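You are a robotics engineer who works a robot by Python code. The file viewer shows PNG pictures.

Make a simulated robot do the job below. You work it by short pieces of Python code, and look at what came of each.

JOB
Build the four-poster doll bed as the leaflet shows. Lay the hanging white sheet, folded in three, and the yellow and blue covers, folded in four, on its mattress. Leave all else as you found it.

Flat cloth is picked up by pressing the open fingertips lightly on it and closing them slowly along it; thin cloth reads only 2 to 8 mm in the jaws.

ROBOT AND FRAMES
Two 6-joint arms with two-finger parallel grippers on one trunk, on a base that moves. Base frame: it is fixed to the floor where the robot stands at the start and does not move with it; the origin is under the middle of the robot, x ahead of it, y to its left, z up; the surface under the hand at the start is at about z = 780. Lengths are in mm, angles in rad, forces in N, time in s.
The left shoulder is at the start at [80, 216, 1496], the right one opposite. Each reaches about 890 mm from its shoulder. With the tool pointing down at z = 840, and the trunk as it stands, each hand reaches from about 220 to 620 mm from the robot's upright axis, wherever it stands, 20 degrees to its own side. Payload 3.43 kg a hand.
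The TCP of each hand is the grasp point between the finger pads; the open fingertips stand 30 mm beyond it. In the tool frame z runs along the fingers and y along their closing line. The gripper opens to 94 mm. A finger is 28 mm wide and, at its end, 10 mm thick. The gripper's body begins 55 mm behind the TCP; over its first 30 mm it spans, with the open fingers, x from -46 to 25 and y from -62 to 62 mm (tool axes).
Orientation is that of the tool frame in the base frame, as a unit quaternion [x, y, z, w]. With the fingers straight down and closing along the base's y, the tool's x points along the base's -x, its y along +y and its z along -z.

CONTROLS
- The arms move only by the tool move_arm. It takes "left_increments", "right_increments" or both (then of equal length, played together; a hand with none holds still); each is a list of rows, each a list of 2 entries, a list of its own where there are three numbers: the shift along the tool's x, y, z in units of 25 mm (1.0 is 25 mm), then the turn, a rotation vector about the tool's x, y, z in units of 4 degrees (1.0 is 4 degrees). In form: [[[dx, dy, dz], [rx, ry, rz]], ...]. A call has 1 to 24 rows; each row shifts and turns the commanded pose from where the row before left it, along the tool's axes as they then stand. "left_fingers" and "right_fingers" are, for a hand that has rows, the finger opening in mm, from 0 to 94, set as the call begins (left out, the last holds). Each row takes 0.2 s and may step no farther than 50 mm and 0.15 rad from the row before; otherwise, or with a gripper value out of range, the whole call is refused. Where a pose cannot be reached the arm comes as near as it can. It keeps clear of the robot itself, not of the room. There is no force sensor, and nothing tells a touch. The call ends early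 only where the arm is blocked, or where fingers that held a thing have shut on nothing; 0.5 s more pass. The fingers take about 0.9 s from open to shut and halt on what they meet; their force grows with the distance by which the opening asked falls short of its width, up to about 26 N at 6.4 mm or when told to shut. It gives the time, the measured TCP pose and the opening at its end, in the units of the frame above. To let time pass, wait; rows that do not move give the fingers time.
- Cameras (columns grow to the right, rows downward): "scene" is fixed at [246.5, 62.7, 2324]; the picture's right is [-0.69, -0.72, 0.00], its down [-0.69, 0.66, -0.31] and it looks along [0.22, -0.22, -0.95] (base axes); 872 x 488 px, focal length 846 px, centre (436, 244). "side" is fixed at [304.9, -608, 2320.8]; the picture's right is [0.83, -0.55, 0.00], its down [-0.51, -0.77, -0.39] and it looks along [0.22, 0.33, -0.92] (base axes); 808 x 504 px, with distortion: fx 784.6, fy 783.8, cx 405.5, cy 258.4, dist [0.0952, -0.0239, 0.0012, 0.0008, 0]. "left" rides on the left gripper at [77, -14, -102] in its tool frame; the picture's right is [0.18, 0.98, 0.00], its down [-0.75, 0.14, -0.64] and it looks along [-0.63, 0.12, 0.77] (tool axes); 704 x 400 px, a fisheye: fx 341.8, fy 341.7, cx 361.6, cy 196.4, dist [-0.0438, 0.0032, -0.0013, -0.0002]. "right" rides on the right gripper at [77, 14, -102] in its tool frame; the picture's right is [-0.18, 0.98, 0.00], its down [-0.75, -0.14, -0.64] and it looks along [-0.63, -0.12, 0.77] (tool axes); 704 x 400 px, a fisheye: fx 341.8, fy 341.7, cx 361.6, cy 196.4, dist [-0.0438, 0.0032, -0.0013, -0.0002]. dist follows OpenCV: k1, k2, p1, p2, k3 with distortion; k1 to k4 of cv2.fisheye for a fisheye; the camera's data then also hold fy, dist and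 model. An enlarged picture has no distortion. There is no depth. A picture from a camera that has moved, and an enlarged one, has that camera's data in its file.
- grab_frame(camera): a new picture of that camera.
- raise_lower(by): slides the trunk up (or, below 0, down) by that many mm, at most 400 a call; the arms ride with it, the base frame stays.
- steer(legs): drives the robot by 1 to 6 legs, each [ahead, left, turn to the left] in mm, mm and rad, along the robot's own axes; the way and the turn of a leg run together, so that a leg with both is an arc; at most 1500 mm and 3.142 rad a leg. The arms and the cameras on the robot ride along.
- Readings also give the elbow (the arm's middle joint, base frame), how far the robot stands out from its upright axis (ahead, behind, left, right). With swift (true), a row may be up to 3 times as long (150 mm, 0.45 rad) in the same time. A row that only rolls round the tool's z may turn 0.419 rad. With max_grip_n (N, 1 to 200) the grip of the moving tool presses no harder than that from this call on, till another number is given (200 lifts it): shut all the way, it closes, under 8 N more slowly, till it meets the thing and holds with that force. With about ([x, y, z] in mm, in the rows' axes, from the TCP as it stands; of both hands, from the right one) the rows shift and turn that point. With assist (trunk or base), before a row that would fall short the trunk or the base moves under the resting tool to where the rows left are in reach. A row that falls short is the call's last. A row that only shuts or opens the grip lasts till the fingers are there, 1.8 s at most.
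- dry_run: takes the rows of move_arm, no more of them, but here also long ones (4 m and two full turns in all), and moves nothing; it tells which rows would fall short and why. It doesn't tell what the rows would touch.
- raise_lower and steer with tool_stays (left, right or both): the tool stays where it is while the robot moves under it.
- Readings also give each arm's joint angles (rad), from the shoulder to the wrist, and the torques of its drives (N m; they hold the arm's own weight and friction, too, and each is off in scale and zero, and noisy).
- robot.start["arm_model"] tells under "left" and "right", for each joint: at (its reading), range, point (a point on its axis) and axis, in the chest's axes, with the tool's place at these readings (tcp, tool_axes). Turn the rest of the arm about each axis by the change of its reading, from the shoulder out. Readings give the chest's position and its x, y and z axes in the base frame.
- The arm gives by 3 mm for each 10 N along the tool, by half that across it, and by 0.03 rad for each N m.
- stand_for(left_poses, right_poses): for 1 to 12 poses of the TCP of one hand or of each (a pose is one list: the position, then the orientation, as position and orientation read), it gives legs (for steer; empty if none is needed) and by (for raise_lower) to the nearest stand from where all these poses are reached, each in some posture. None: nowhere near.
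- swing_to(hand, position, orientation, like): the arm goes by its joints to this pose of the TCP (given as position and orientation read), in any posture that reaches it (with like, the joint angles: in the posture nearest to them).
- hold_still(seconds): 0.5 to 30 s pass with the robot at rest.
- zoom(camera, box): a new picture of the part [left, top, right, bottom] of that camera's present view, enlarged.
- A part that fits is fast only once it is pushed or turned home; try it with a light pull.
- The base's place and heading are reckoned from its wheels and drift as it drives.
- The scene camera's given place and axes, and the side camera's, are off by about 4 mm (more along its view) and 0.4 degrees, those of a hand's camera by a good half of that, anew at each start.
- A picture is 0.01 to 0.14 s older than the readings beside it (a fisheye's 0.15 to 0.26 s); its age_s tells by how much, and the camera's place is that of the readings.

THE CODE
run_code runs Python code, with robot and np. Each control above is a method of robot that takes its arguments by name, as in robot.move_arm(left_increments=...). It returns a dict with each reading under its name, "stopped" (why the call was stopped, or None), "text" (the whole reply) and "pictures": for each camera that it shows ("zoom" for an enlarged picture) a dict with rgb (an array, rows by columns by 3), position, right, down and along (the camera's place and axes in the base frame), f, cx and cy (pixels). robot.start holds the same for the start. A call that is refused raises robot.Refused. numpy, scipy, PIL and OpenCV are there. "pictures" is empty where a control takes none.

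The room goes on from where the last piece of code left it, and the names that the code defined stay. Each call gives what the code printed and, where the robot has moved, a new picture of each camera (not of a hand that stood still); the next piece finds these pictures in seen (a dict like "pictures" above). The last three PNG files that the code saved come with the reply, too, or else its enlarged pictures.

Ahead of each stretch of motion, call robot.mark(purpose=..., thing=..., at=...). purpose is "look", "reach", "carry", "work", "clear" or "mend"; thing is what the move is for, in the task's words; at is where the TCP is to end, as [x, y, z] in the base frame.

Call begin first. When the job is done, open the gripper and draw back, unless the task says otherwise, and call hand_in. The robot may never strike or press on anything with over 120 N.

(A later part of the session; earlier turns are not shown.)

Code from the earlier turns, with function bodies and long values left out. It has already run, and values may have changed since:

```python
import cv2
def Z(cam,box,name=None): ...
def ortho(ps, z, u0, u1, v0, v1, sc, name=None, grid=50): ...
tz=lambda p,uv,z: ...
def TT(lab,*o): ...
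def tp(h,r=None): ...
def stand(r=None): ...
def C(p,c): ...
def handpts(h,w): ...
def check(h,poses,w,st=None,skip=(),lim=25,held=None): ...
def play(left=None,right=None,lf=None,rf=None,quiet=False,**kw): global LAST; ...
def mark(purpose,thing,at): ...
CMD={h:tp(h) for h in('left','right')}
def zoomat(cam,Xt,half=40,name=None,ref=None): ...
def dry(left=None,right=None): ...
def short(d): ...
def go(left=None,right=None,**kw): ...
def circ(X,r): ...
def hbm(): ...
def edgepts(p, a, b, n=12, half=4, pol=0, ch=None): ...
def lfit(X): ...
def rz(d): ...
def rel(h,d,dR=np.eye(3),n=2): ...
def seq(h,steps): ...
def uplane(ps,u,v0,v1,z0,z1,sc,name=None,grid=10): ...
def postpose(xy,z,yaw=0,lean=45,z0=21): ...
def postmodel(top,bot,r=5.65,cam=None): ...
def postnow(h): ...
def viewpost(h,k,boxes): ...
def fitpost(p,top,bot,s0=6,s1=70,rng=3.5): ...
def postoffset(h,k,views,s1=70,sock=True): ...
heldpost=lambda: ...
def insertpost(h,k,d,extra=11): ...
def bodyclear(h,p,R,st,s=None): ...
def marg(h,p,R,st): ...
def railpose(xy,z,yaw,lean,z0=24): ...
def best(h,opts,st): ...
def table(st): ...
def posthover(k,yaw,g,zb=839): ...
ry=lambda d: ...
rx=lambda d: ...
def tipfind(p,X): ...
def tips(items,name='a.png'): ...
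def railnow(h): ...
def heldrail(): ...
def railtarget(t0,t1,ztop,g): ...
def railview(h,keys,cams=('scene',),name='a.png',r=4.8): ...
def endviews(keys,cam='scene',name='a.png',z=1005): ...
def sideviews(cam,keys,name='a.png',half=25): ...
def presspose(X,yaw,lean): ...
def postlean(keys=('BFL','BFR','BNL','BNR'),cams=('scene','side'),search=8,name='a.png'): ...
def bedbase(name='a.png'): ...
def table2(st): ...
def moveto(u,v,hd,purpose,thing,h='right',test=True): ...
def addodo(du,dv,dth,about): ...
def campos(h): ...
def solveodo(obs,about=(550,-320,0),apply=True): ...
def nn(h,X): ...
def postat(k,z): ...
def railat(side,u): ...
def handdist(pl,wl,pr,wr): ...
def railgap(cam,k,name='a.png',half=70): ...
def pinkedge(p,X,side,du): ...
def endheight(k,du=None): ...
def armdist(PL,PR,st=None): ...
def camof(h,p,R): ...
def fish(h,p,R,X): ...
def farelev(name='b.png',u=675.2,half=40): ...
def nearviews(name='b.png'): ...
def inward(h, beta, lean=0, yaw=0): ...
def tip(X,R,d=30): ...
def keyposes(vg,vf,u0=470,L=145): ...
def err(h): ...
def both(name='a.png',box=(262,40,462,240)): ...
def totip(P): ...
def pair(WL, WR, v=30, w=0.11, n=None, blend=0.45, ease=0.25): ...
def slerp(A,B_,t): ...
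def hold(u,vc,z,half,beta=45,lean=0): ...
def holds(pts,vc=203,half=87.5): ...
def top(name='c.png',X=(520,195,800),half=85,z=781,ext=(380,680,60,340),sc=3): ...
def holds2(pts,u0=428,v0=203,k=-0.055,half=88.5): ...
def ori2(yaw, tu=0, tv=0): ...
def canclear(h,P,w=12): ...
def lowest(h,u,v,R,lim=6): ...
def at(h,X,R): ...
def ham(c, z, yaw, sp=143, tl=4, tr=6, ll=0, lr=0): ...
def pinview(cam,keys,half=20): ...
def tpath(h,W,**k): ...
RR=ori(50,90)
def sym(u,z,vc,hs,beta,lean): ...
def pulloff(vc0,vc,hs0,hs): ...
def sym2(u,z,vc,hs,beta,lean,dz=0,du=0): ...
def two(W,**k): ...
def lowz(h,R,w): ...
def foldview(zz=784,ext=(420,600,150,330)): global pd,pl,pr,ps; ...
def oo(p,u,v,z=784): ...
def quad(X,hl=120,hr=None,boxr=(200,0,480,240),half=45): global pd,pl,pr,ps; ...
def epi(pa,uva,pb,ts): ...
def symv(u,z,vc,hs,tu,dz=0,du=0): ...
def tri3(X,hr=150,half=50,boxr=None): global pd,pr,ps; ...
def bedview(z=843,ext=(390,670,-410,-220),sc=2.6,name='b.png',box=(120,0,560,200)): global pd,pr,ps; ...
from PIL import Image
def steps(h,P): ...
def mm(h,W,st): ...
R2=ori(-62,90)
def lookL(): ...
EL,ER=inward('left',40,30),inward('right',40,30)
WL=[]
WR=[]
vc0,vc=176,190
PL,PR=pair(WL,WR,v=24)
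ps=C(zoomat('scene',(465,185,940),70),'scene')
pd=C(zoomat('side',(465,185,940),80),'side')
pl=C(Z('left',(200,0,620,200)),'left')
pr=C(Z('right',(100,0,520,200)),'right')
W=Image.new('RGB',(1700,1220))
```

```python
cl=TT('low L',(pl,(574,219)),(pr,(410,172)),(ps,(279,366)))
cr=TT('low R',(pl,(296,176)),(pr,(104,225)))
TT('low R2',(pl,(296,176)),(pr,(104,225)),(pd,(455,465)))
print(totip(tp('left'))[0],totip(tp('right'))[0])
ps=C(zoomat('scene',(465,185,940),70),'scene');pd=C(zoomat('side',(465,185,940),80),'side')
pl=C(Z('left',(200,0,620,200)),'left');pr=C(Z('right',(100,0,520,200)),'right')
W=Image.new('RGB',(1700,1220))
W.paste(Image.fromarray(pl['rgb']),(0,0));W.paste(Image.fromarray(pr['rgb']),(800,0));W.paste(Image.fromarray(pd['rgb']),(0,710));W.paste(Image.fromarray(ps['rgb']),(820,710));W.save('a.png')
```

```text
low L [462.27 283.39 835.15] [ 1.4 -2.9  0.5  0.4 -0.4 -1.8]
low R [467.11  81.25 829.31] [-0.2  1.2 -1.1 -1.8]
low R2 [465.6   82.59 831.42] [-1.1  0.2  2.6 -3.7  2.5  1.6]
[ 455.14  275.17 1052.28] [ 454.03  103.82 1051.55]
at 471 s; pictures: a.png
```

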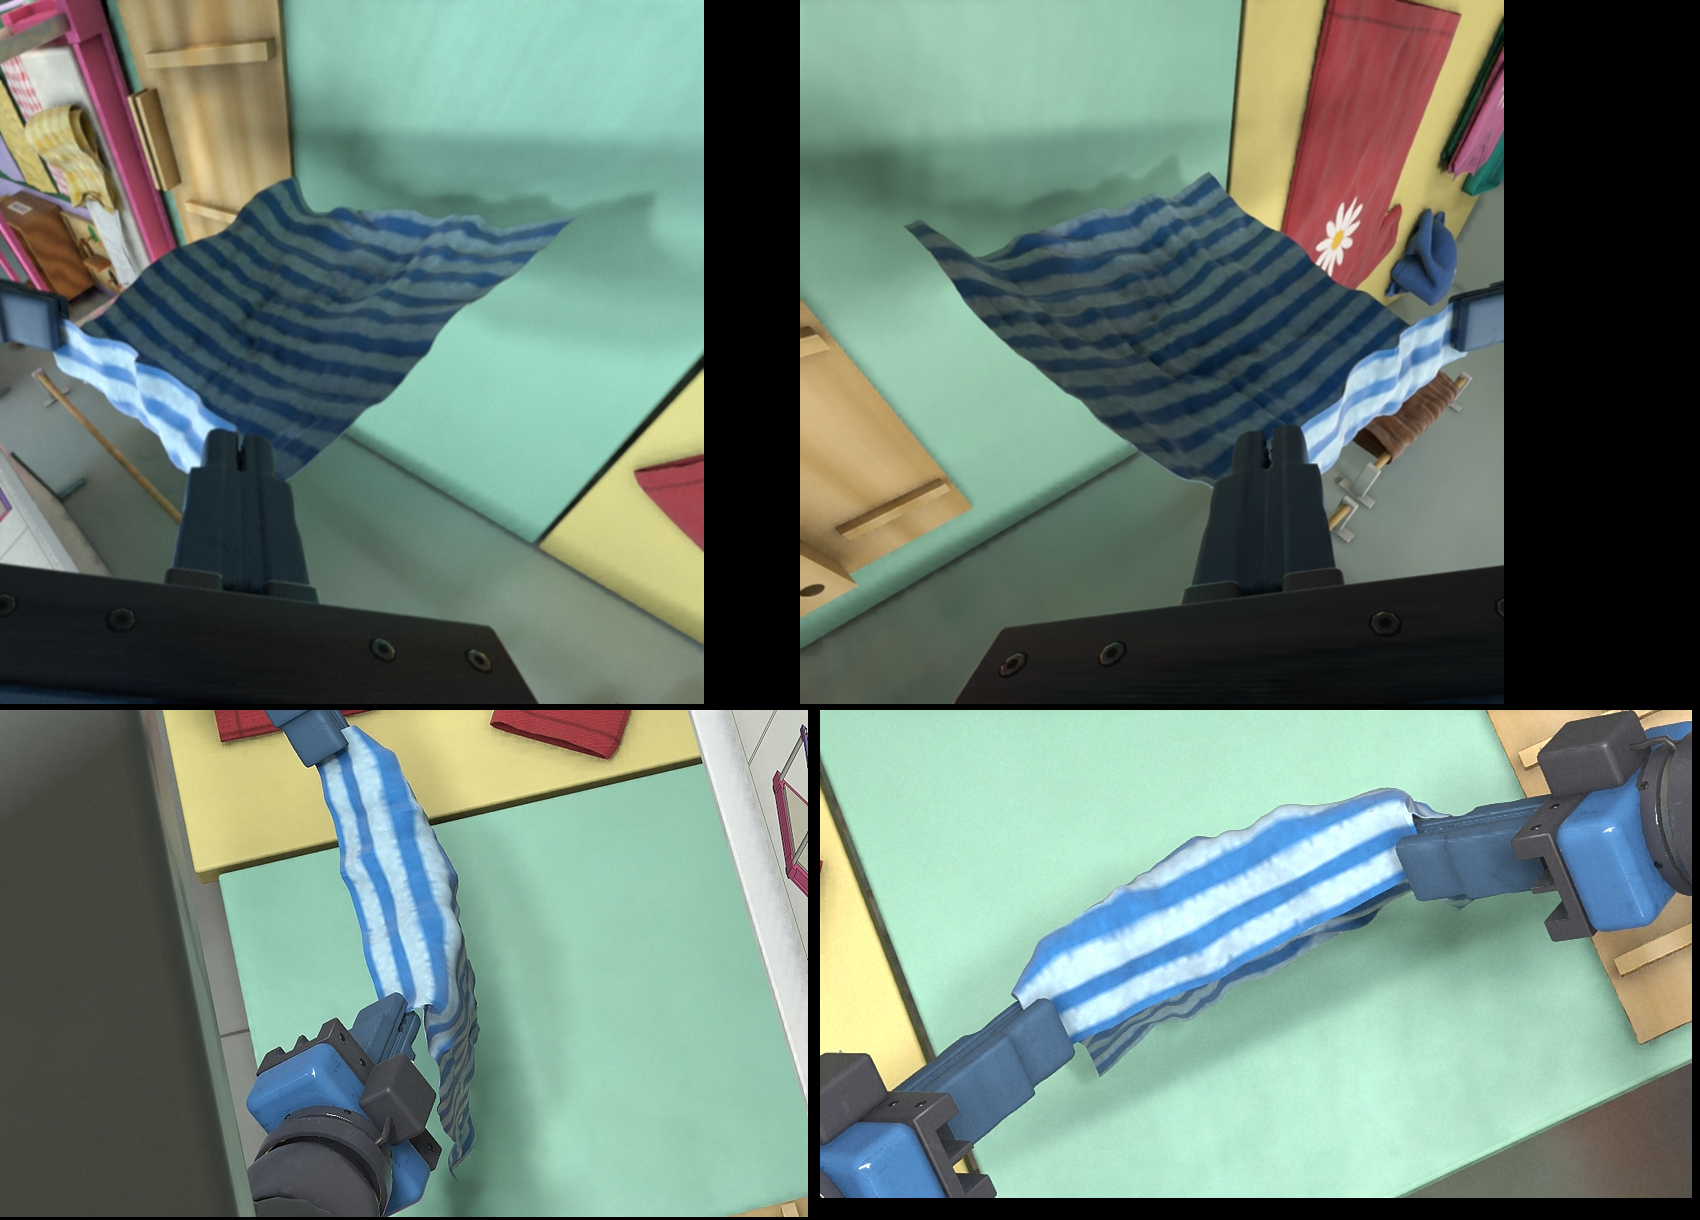

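```python
W=[sym2(450,1020,190,86,40,30,dz=2),sym2(457,988,190,86,40,27,dz=2),sym2(490,944,190,86,42,22,dz=1.5),sym2(524,910,190,86.5,43,17,dz=1)]
PL,PR=two(W,v=18)
print([float(round(marg('left',*P,stand()),2)) for P in PL])
mark('work','blue cover',PR[-1][0])
r=go(PL,PR)
def foldview2(zz=783,ext=(420,620,60,310)):
    global ps,pd,pl,pr
    X=((ext[0]+ext[1])/2,(ext[2]+ext[3])/2,800)
    ps=C(zoomat('scene',X,62),'scene');pd=C(zoomat('side',X,62),'side')
    pl=C(Z('left',(200,0,620,200)),'left');pr=C(Z('right',(100,0,520,200)),'right')
    sc=704/(ext[3]-ext[2])
    o=[ortho([p],zz,*ext,sc,None,20) for p in(ps,pd)];o=[cv2.resize(x,(704,x.shape[0])) for x in o]
    Image.fromarray(np.vstack([np.hstack([pl['rgb'],pr['rgb']]),np.hstack(o)])).save('a.png')
foldview2()
```

```text
12 139
left rows 12 joint margin 0.06 {}
right rows 12 joint margin 0.22 {}
[0.06, 0.08, 0.1, 0.13, 0.14, 0.17, 0.19, 0.21, 0.23, 0.24, 0.25, 0.25]
left [518.35 297.53 928.9 ] err [ 0.33 -0.91  0.33] [ 0.39  0.06 -0.04] w 1.7 tq [-1.14, 8.27, -0.47, 8.51, 0.7, 0.24, 0.11]
right [517.33  81.3  930.1 ] err [-0.69 -0.26 -0.47] [-0.06 -0.17  0.16] w 2.1 tq [1.4, 8.77, -0.79, 9.07, 1.34, 0.3, 0.22]
t 474.1 stopped None stand [  40.87  134.61    0.   1390.9 ]
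at 474 s; pictures: scene, right, left, side, a.png
```

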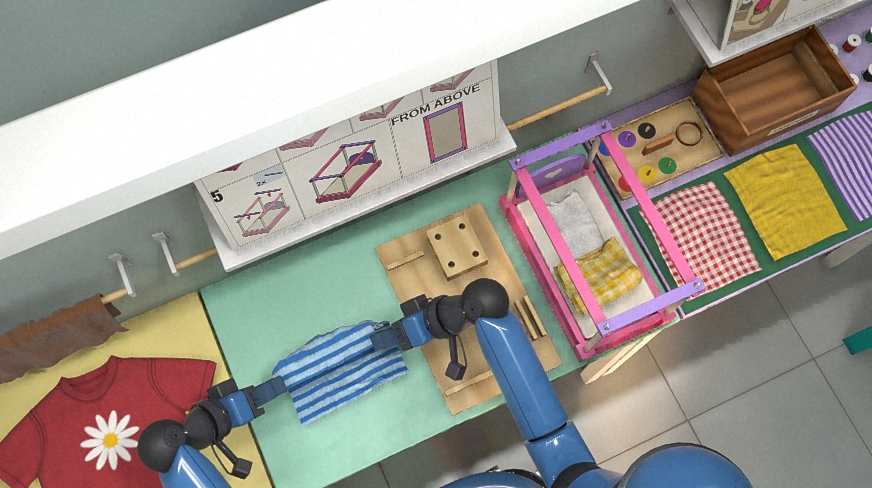

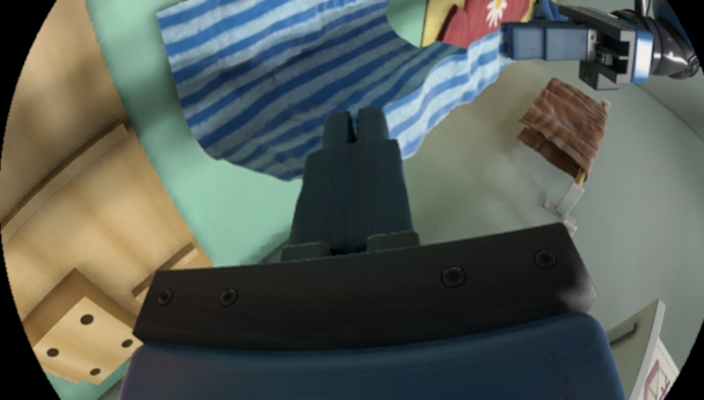

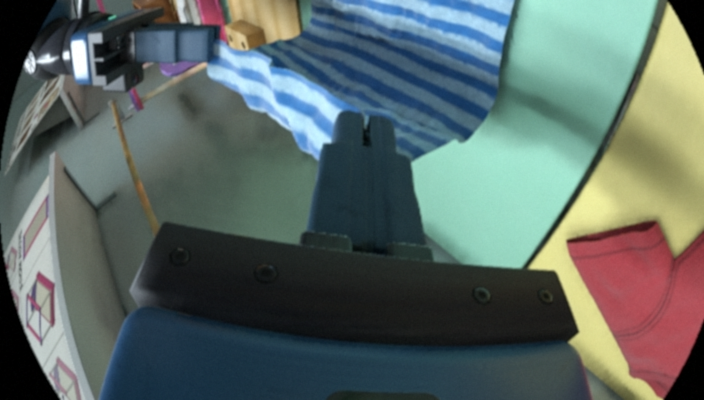

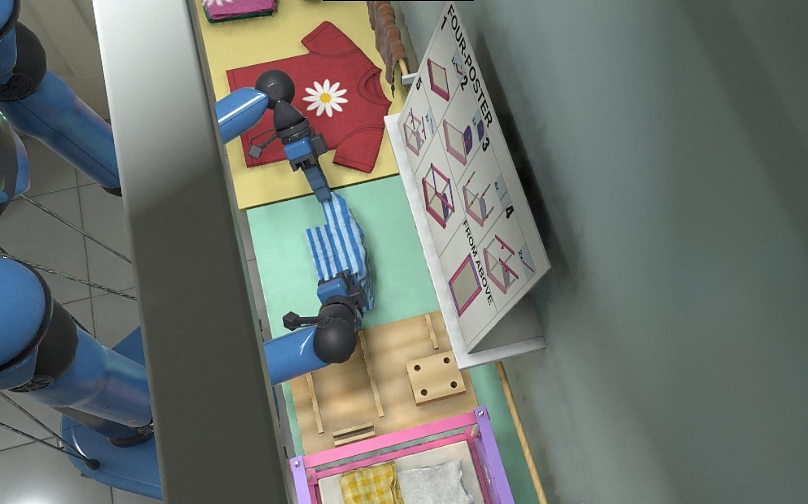

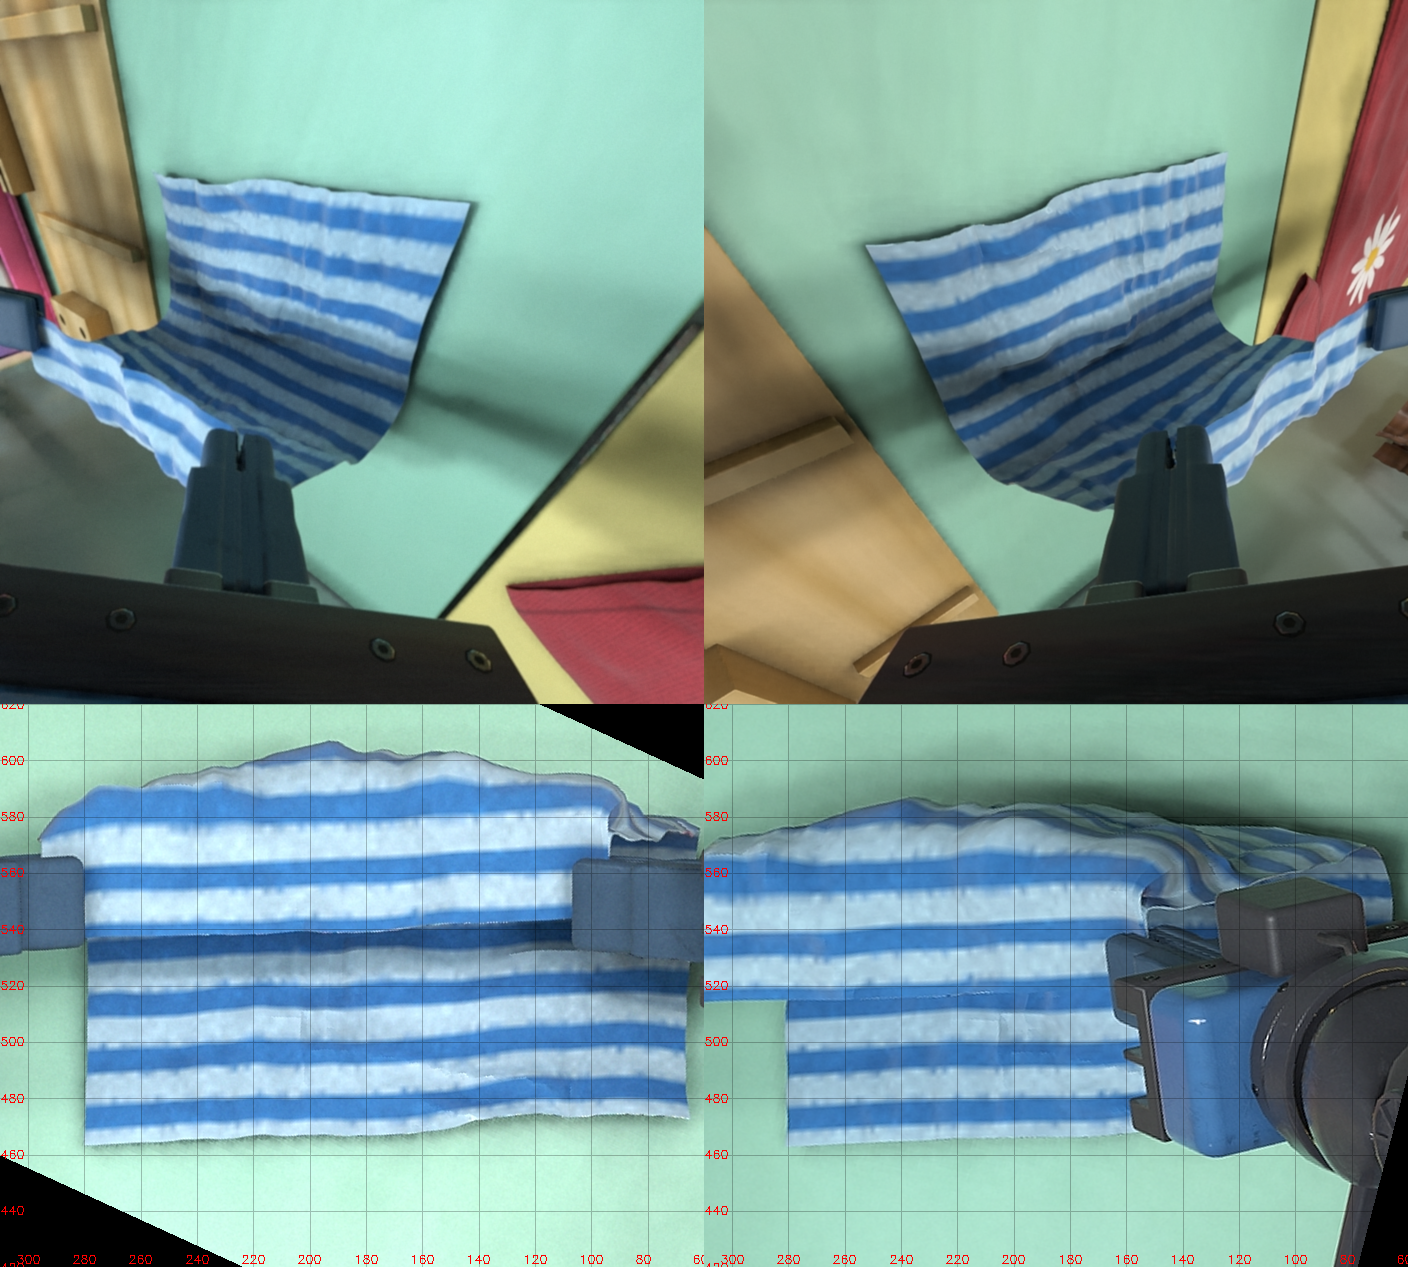

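```python
cl=TT('L',(pl,(472,204)),(pr,(522,153)));cr=TT('R',(pl,(157,173)),(pr,(162,245)))
print(tz(pl,(472,204),782.5),tz(pr,(162,245),782.5))
X=totip(CMD['right'])[0]
a=zoomat('scene',X+[10,0,0],18);b=zoomat('side',X+[10,0,0],18);c=zoomat('left',X+[8,0,0],26);d=robot.zoom(camera='right',box=[290,70,410,190])['pictures']['zoom']
W=Image.new('RGB',(1700,1220))
W.paste(Image.fromarray(c['rgb']),(0,0));W.paste(Image.fromarray(d['rgb']),(800,0));W.paste(Image.fromarray(b['rgb']),(0,710));W.paste(Image.fromarray(a['rgb']),(820,710));W.save('a.png')
```

```text
L [465.11 280.24 785.43] [-0.7  1.8 -0.  -1.2]
R [474.64  67.02 787.45] [ 0.  -0.2  0.2  0.4]
[[465.18 279.08 782.5 ]] [[475.77  68.23 782.5 ]]
at 474 s; pictures: a.png
```

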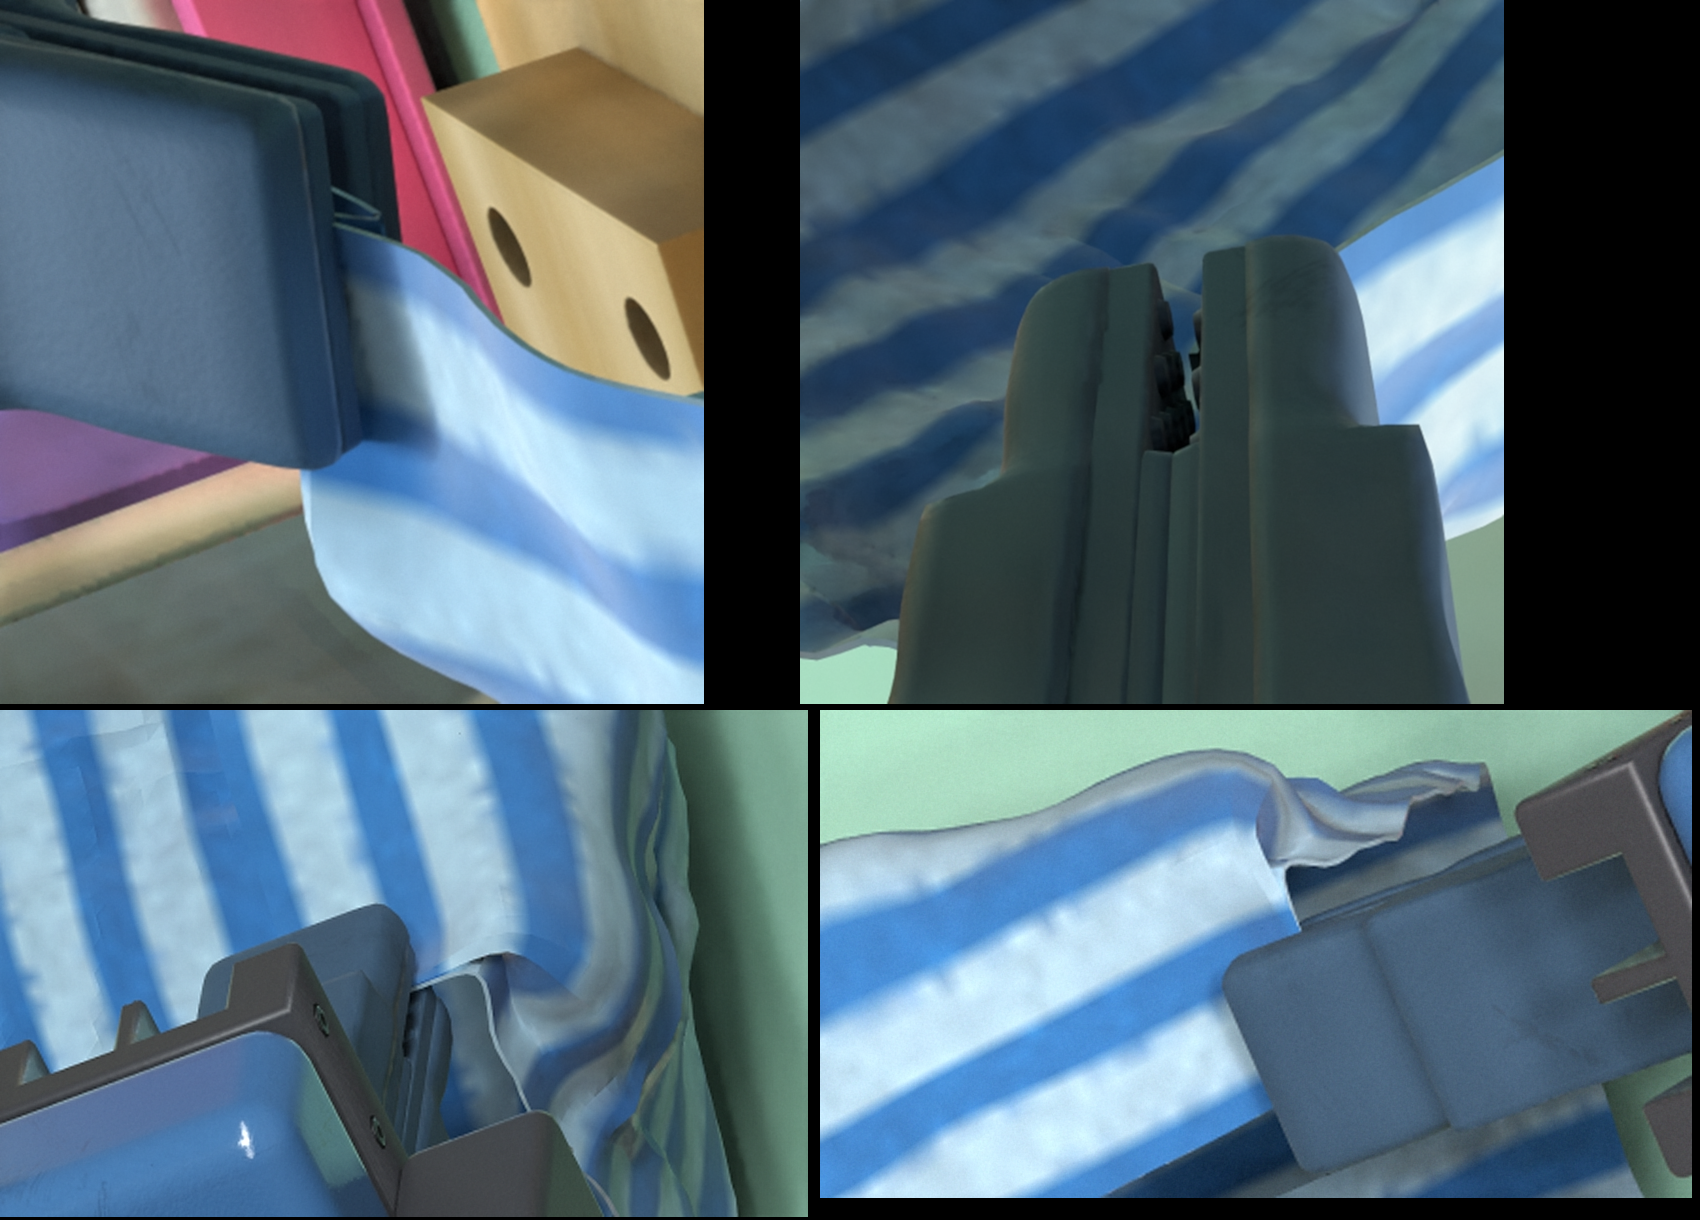

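```python
W=[sym2(574,879,185,86.5,44,12,du=-2),sym2(543,867,183,86.5,45,10,du=-2),sym2(513,846,182.5,86.5,45,10,du=-2),sym2(491,823,182.5,86.5,45,8,du=-2),sym2(482,812,182.5,86.5,45,8,du=-2)]
PL,PR=two(W,v=16,blend=0.35)
print([totip(p)[0][[0,2]].round().tolist() for p in PR])
mark('work','blue cover',PR[-1][0])
r=go(PL,PR)
foldview2(784,(440,620,50,300))
```

```text
14 138
left rows 14 joint margin 0.26 {'finger/table': (21.8, 13)}
right rows 14 joint margin 0.47 {'finger/table': (21.8, 13)}
[[528.0, 908.0], [535.0, 904.0], [545.0, 898.0], [558.0, 890.0], [570.0, 882.0], [561.0, 873.0], [547.0, 867.0], [534.0, 859.0], [522.0, 851.0], [510.0, 841.0], [500.0, 830.0], [492.0, 822.0], [487.0, 816.0], [484.0, 812.0]]
left [476.97 289.46 833.3 ] err [-0.08 -0.75  0.29] [0.4  0.07 0.  ] w 1.7 tq [-1.18, 7.87, -0.16, 8.32, 0.67, -0.01, 0.11]
right [479.74  74.81 832.6 ] err [-1.31  0.03 -0.41] [ 0.04  0.17 -0.04] w 2.1 tq [0.33, 7.76, -0.79, 8.16, 1.22, 0.05, 0.29]
t 477.6 stopped None stand [  40.87  134.61    0.   1390.9 ]
at 478 s; pictures: scene, right, left, side, a.png
```

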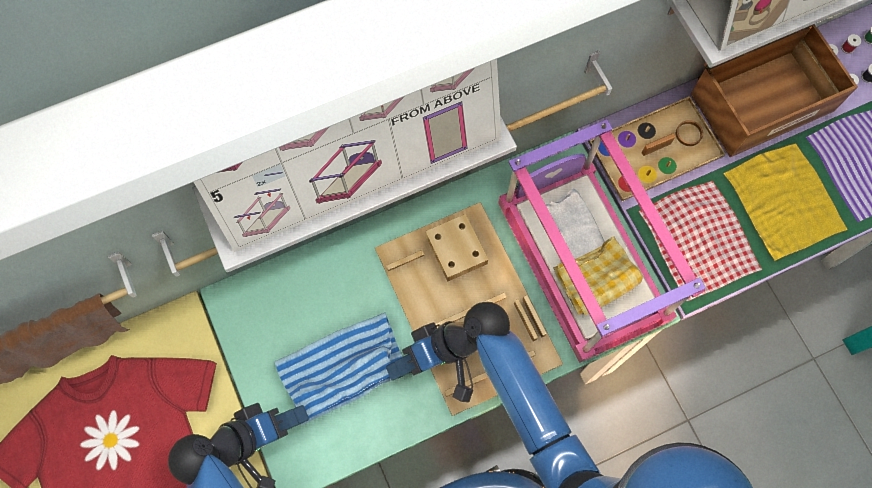

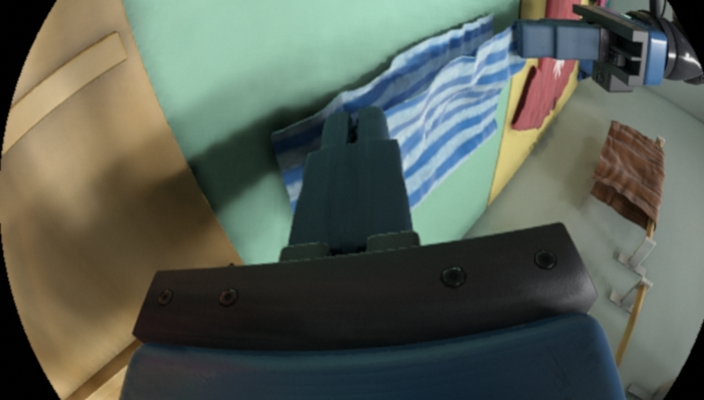

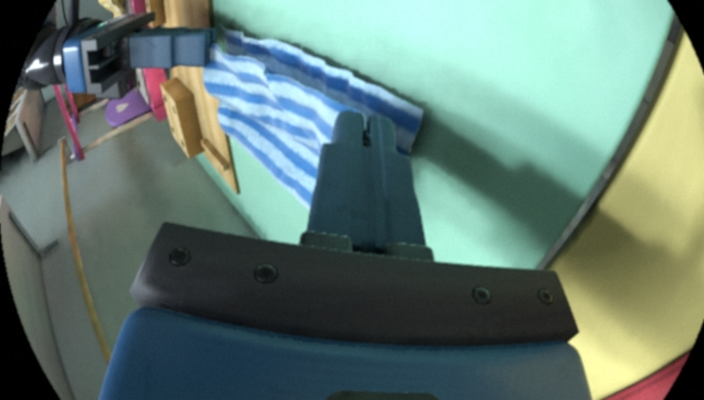

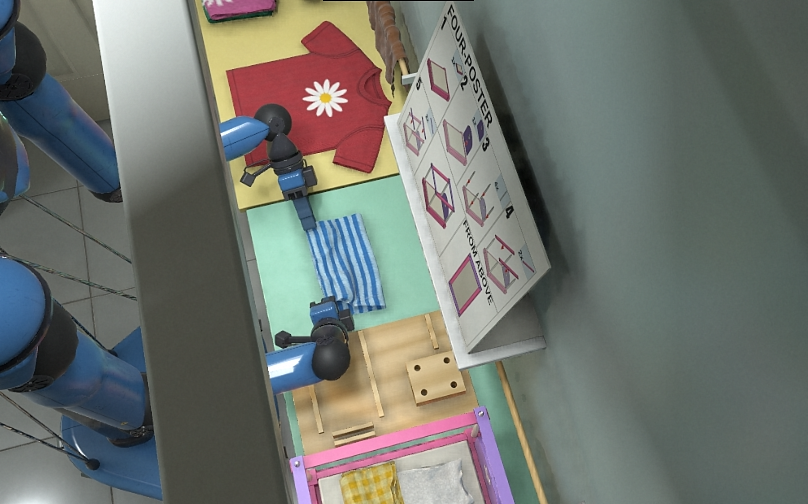

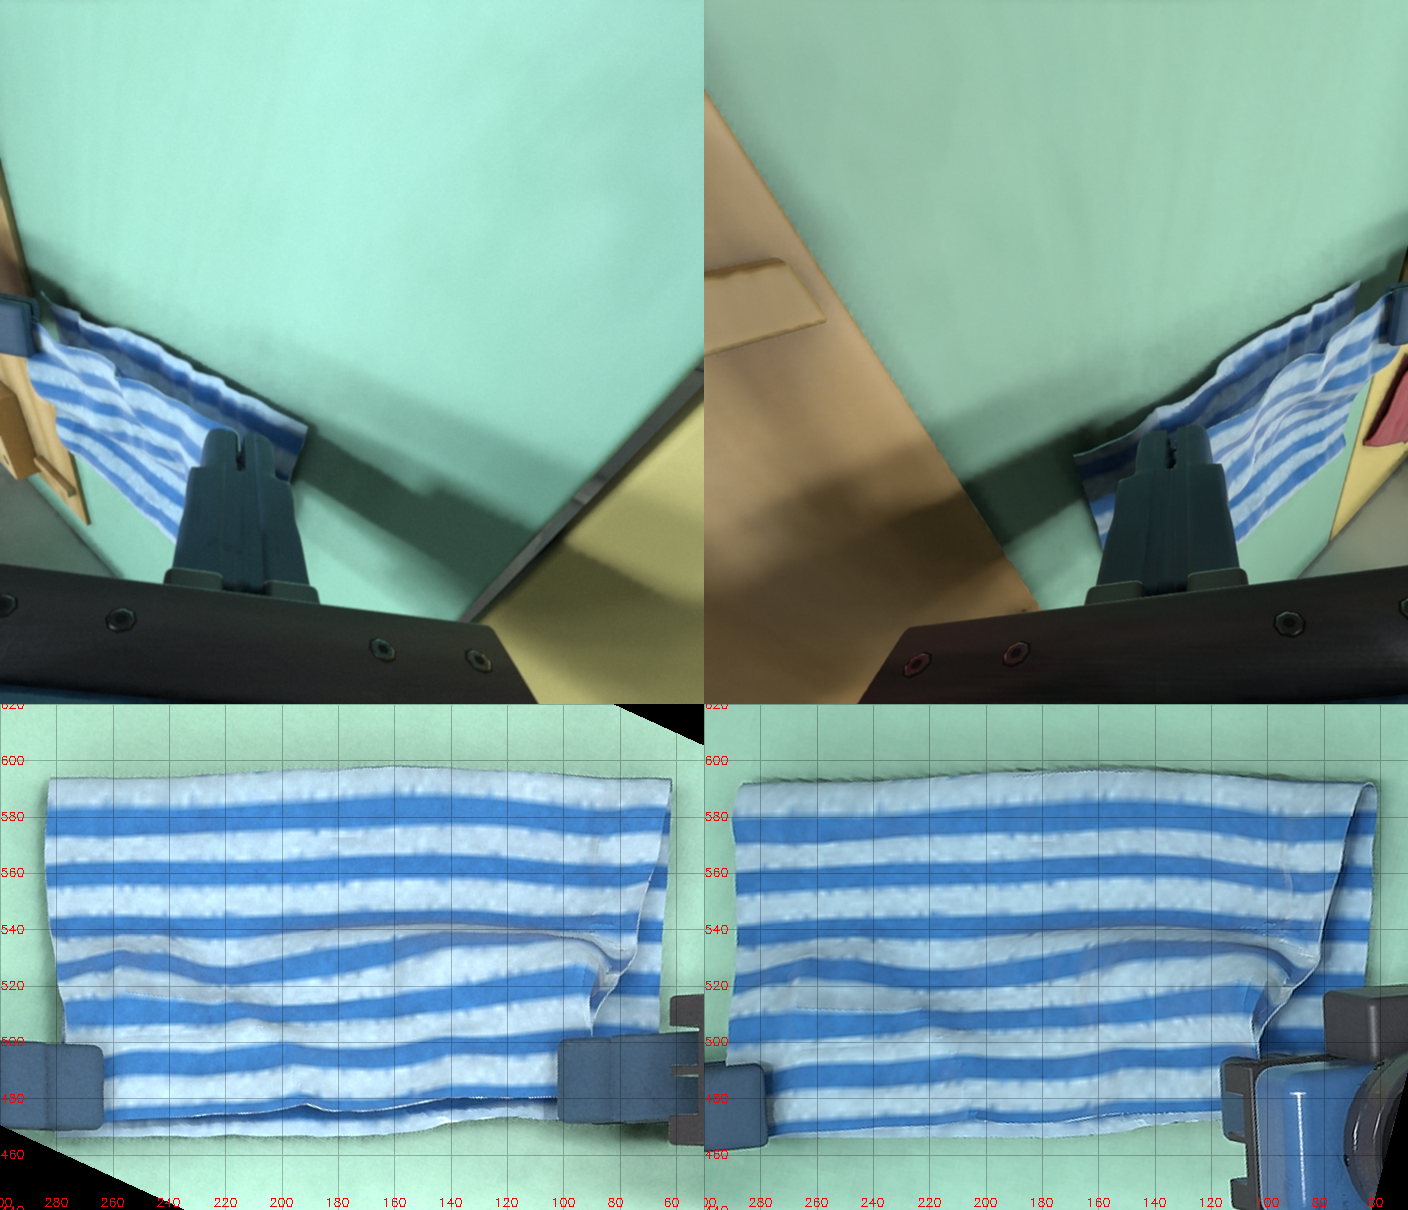

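```python
W=[sym2(476.5,803,181,86.5,45,8,du=-2)]
PL,PR=two(W,v=6)
r=go(PL,PR,quiet=True)
Rr=inward('right',45,8)
P=[CMD['right']]+tpath('right',[((478.5,78,803),Rr),((479,56,808),Rr)],v=9)
check('right',P,12,skip=('cloths',))
mark('clear','blue cover',P[-1][0])
r=go(None,P,rf=12)
foldview2(784,(440,620,50,300))
```

```text
3 138
left rows 3 joint margin 0.36 {'finger/table': (12.8, 2)}
right rows 3 joint margin 0.56 {'finger/table': (12.8, 2)}
right rows 7 joint margin 0.48 {'finger/table': (10.0, 1), 'finger/board': (20.2, 6)}
left [471.31 288.09 824.6 ] err [-0.24 -0.62  0.59] [ 0.42 -0.03  0.05] w 1.7 tq [-1.0, 7.13, -0.16, 8.04, 0.75, 0.02, 0.06]
right [475.06  34.33 828.7 ] err [-0.98 -0.46 -0.31] [ 0.04  0.17 -0.04] w 12.2 tq [0.62, 8.41, -0.76, 7.98, 1.26, -0.2, 0.24]
t 480.9 stopped None stand [  40.81  134.49    0.   1390.9 ]
at 481 s; pictures: scene, right, left, side, a.png
```

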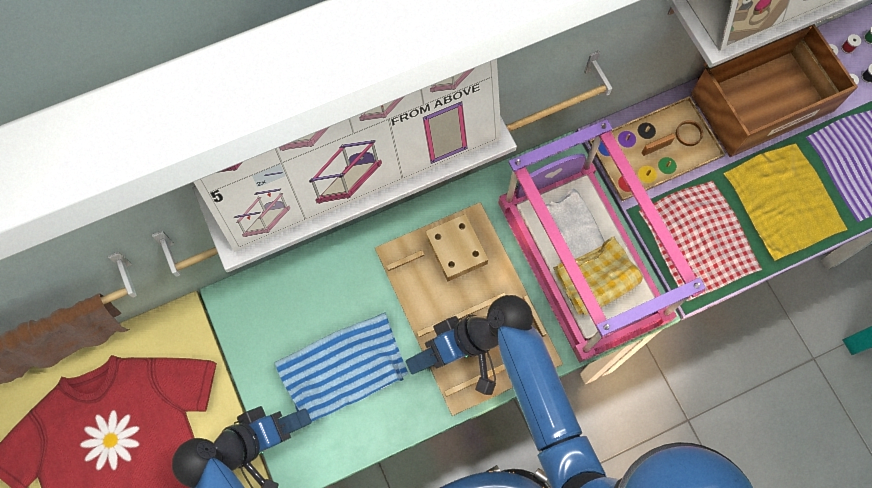

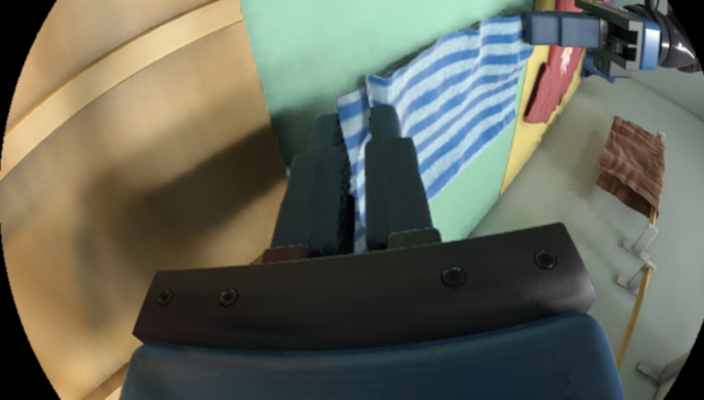

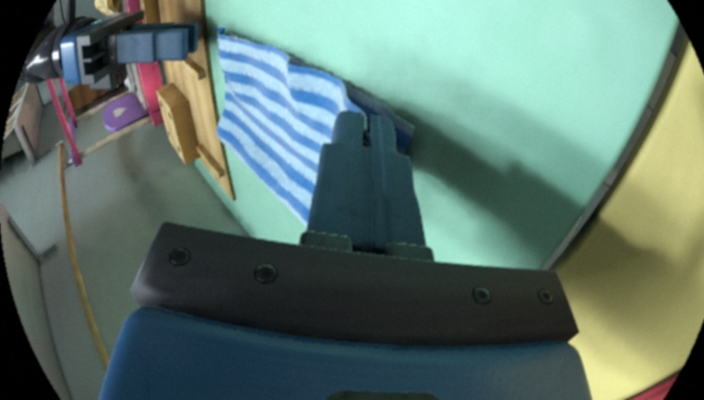

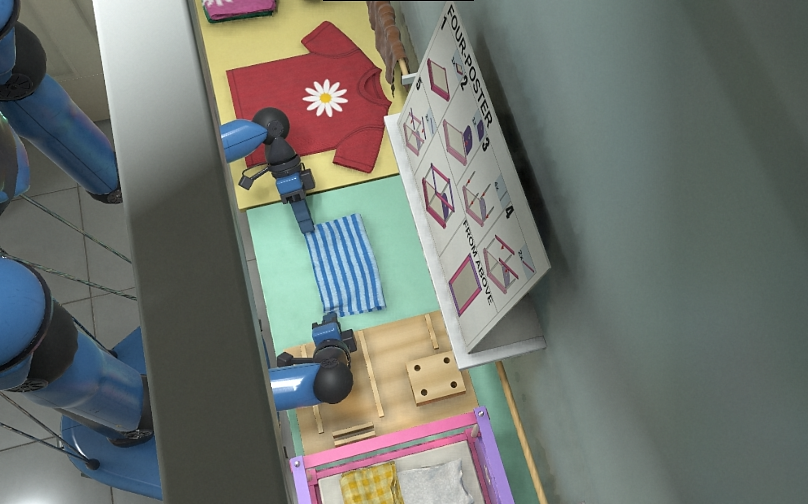

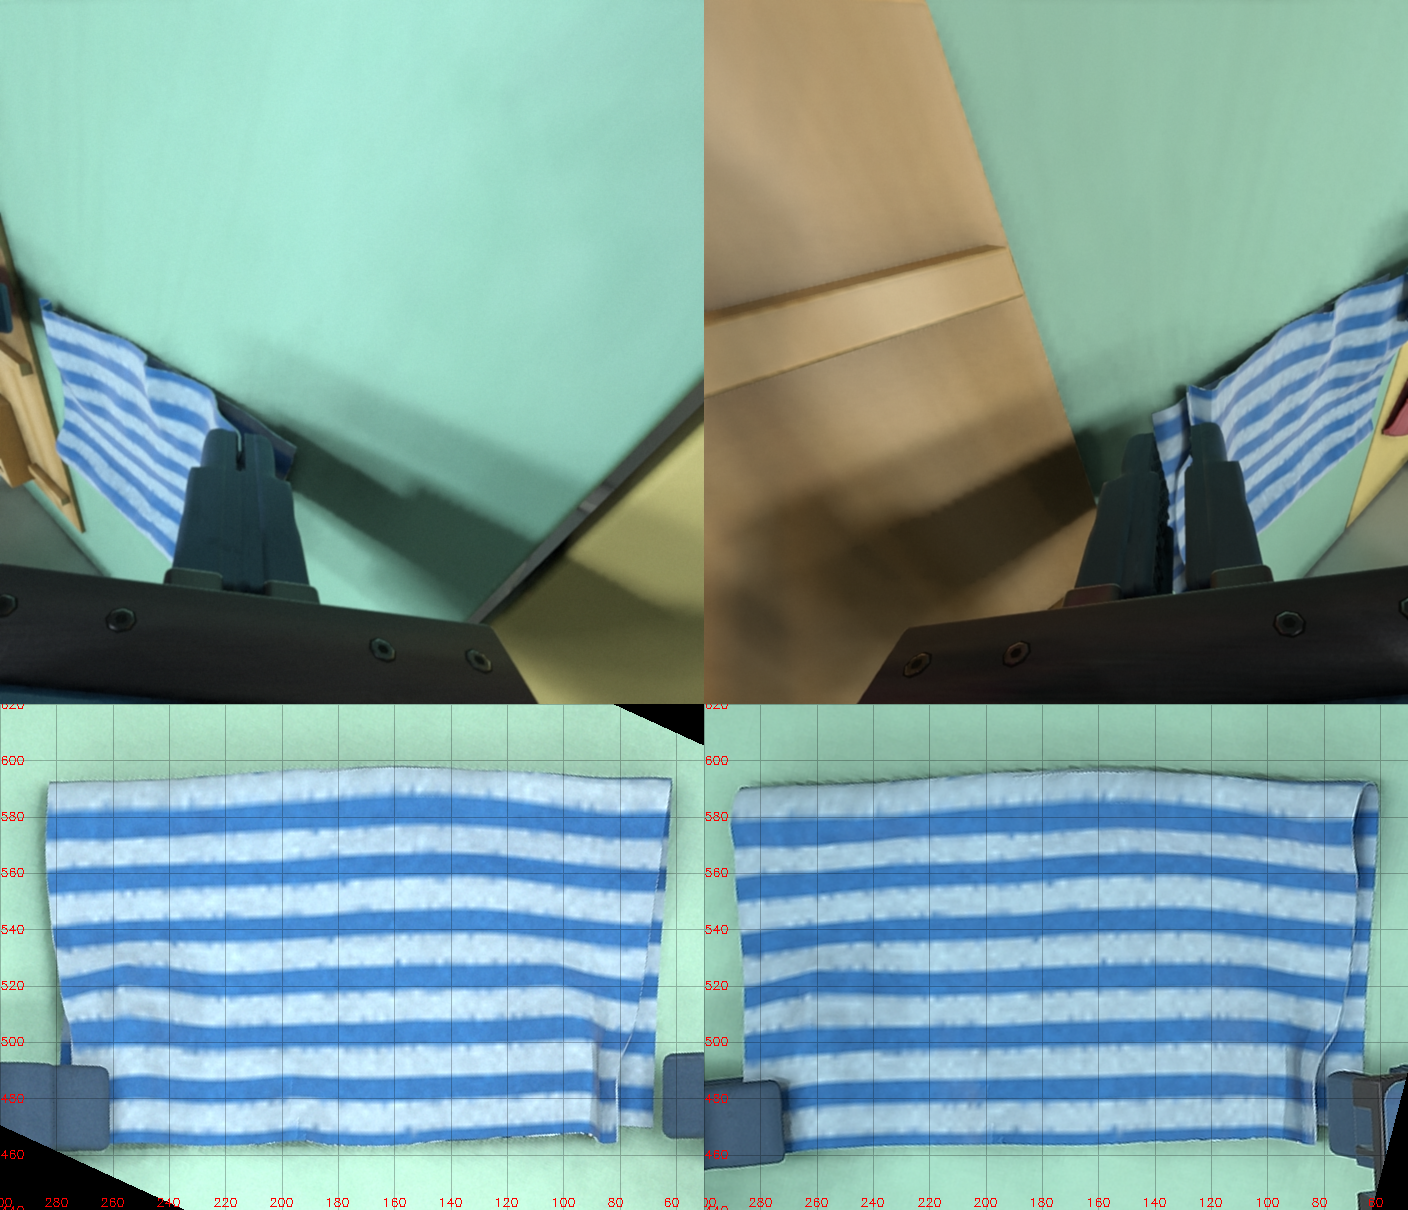

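```python
Rl=inward('left',45,8);RP=inward('right',87.7)
WL=[((474.5,280,804),Rl),((470,300,815),inward('left',46,12)),((452,312,840),inward('left',52,22))]
WR=[((490,54,818),inward('right',55,6)),((515,68,818),inward('right',76,2)),((529,78,802),RP)]
PL,PR=pair(WL,WR,v=14,w=0.11);PL=[CMD['left']]+PL;PR=PR+[PR[-1]]
print(len(PL),min(armdist(PL,PR)));check('left',PL,14,skip=('cloths',));check('right',PR,42,skip=('cloths',))
# lowest fingertip corner along the way, jaws at 42
print([float(round((handpts('right',42)['finger']@R.T+p)[:,2].min(),1)) for p,R in PR])
print(short(dry(PL,PR)))
```

```text
11 176
left rows 11 joint margin 0.34 {'finger/table': (9.3, 0)}
right rows 11 joint margin 0.36 {'finger/table': (7.5, 0), 'finger/board': (7.3, 0), 'finger/strip2': (15.8, 3)}
[787.5, 793.1, 799.2, 802.6, 805.7, 807.8, 806.8, 803.8, 801.8, 800.8, 800.8]
every row is in reach
at 481 s; pictures: scene, side
```

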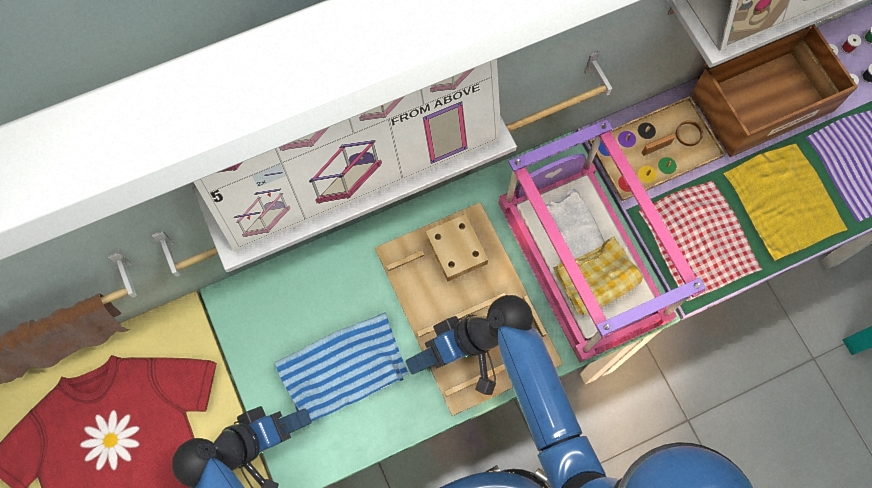

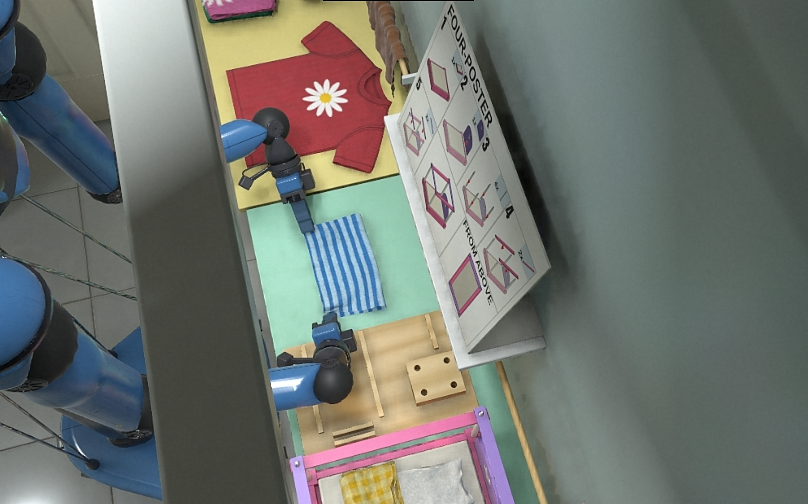

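```python
WR=[((490,54,823),inward('right',55,6)),((515,68,823),inward('right',76,2)),((529,78,803),RP)]
PL,PR=pair(WL,WR,v=14,w=0.11);PL=[CMD['left']]+PL;PR=PR+[PR[-1]]
mark('reach','blue cover',tip((529,78,782),RP)[0])
r=go(PL,PR,lf=14,rf=42)
def pinchview(X=(529,75,788),hl=30):
    global pl,pr,pd,ps
    pl=C(zoomat('left',X,hl*1.6),'left');pr=C(Z('right',(250,30,450,200)),'right');pd=C(zoomat('side',(529,170,790),60),'side');ps=C(zoomat('scene',(529,170,790),62),'scene')
    ext=(440,620,30,300);sc=704/(ext[3]-ext[2])
    o=[ortho([p],785,*ext,sc,None,20) for p in(ps,pd)];o=[cv2.resize(x,(704,x.shape[0])) for x in o]
    Image.fromarray(np.vstack([np.hstack([pl['rgb'],pr['rgb']]),np.hstack(o)])).save('a.png')
pinchview()
```

```text
left [442.74 330.2  862.5 ] err [-0.4  -0.27  0.58] [0.05 0.22 0.05] w 13.9 tq [-0.32, 4.0, -0.01, 8.65, 0.74, 0.13, 0.07]
right [527.49  76.79 833.  ] err [-1.51 -0.    0.02] [ 0.02  0.03 -0.11] w 42.2 tq [1.48, 13.08, -0.78, 8.83, 0.44, -0.08, 0.15]
t 483.5 stopped None stand [  40.77  134.58    0.   1390.9 ]
at 483 s; pictures: scene, right, left, side, a.png
```

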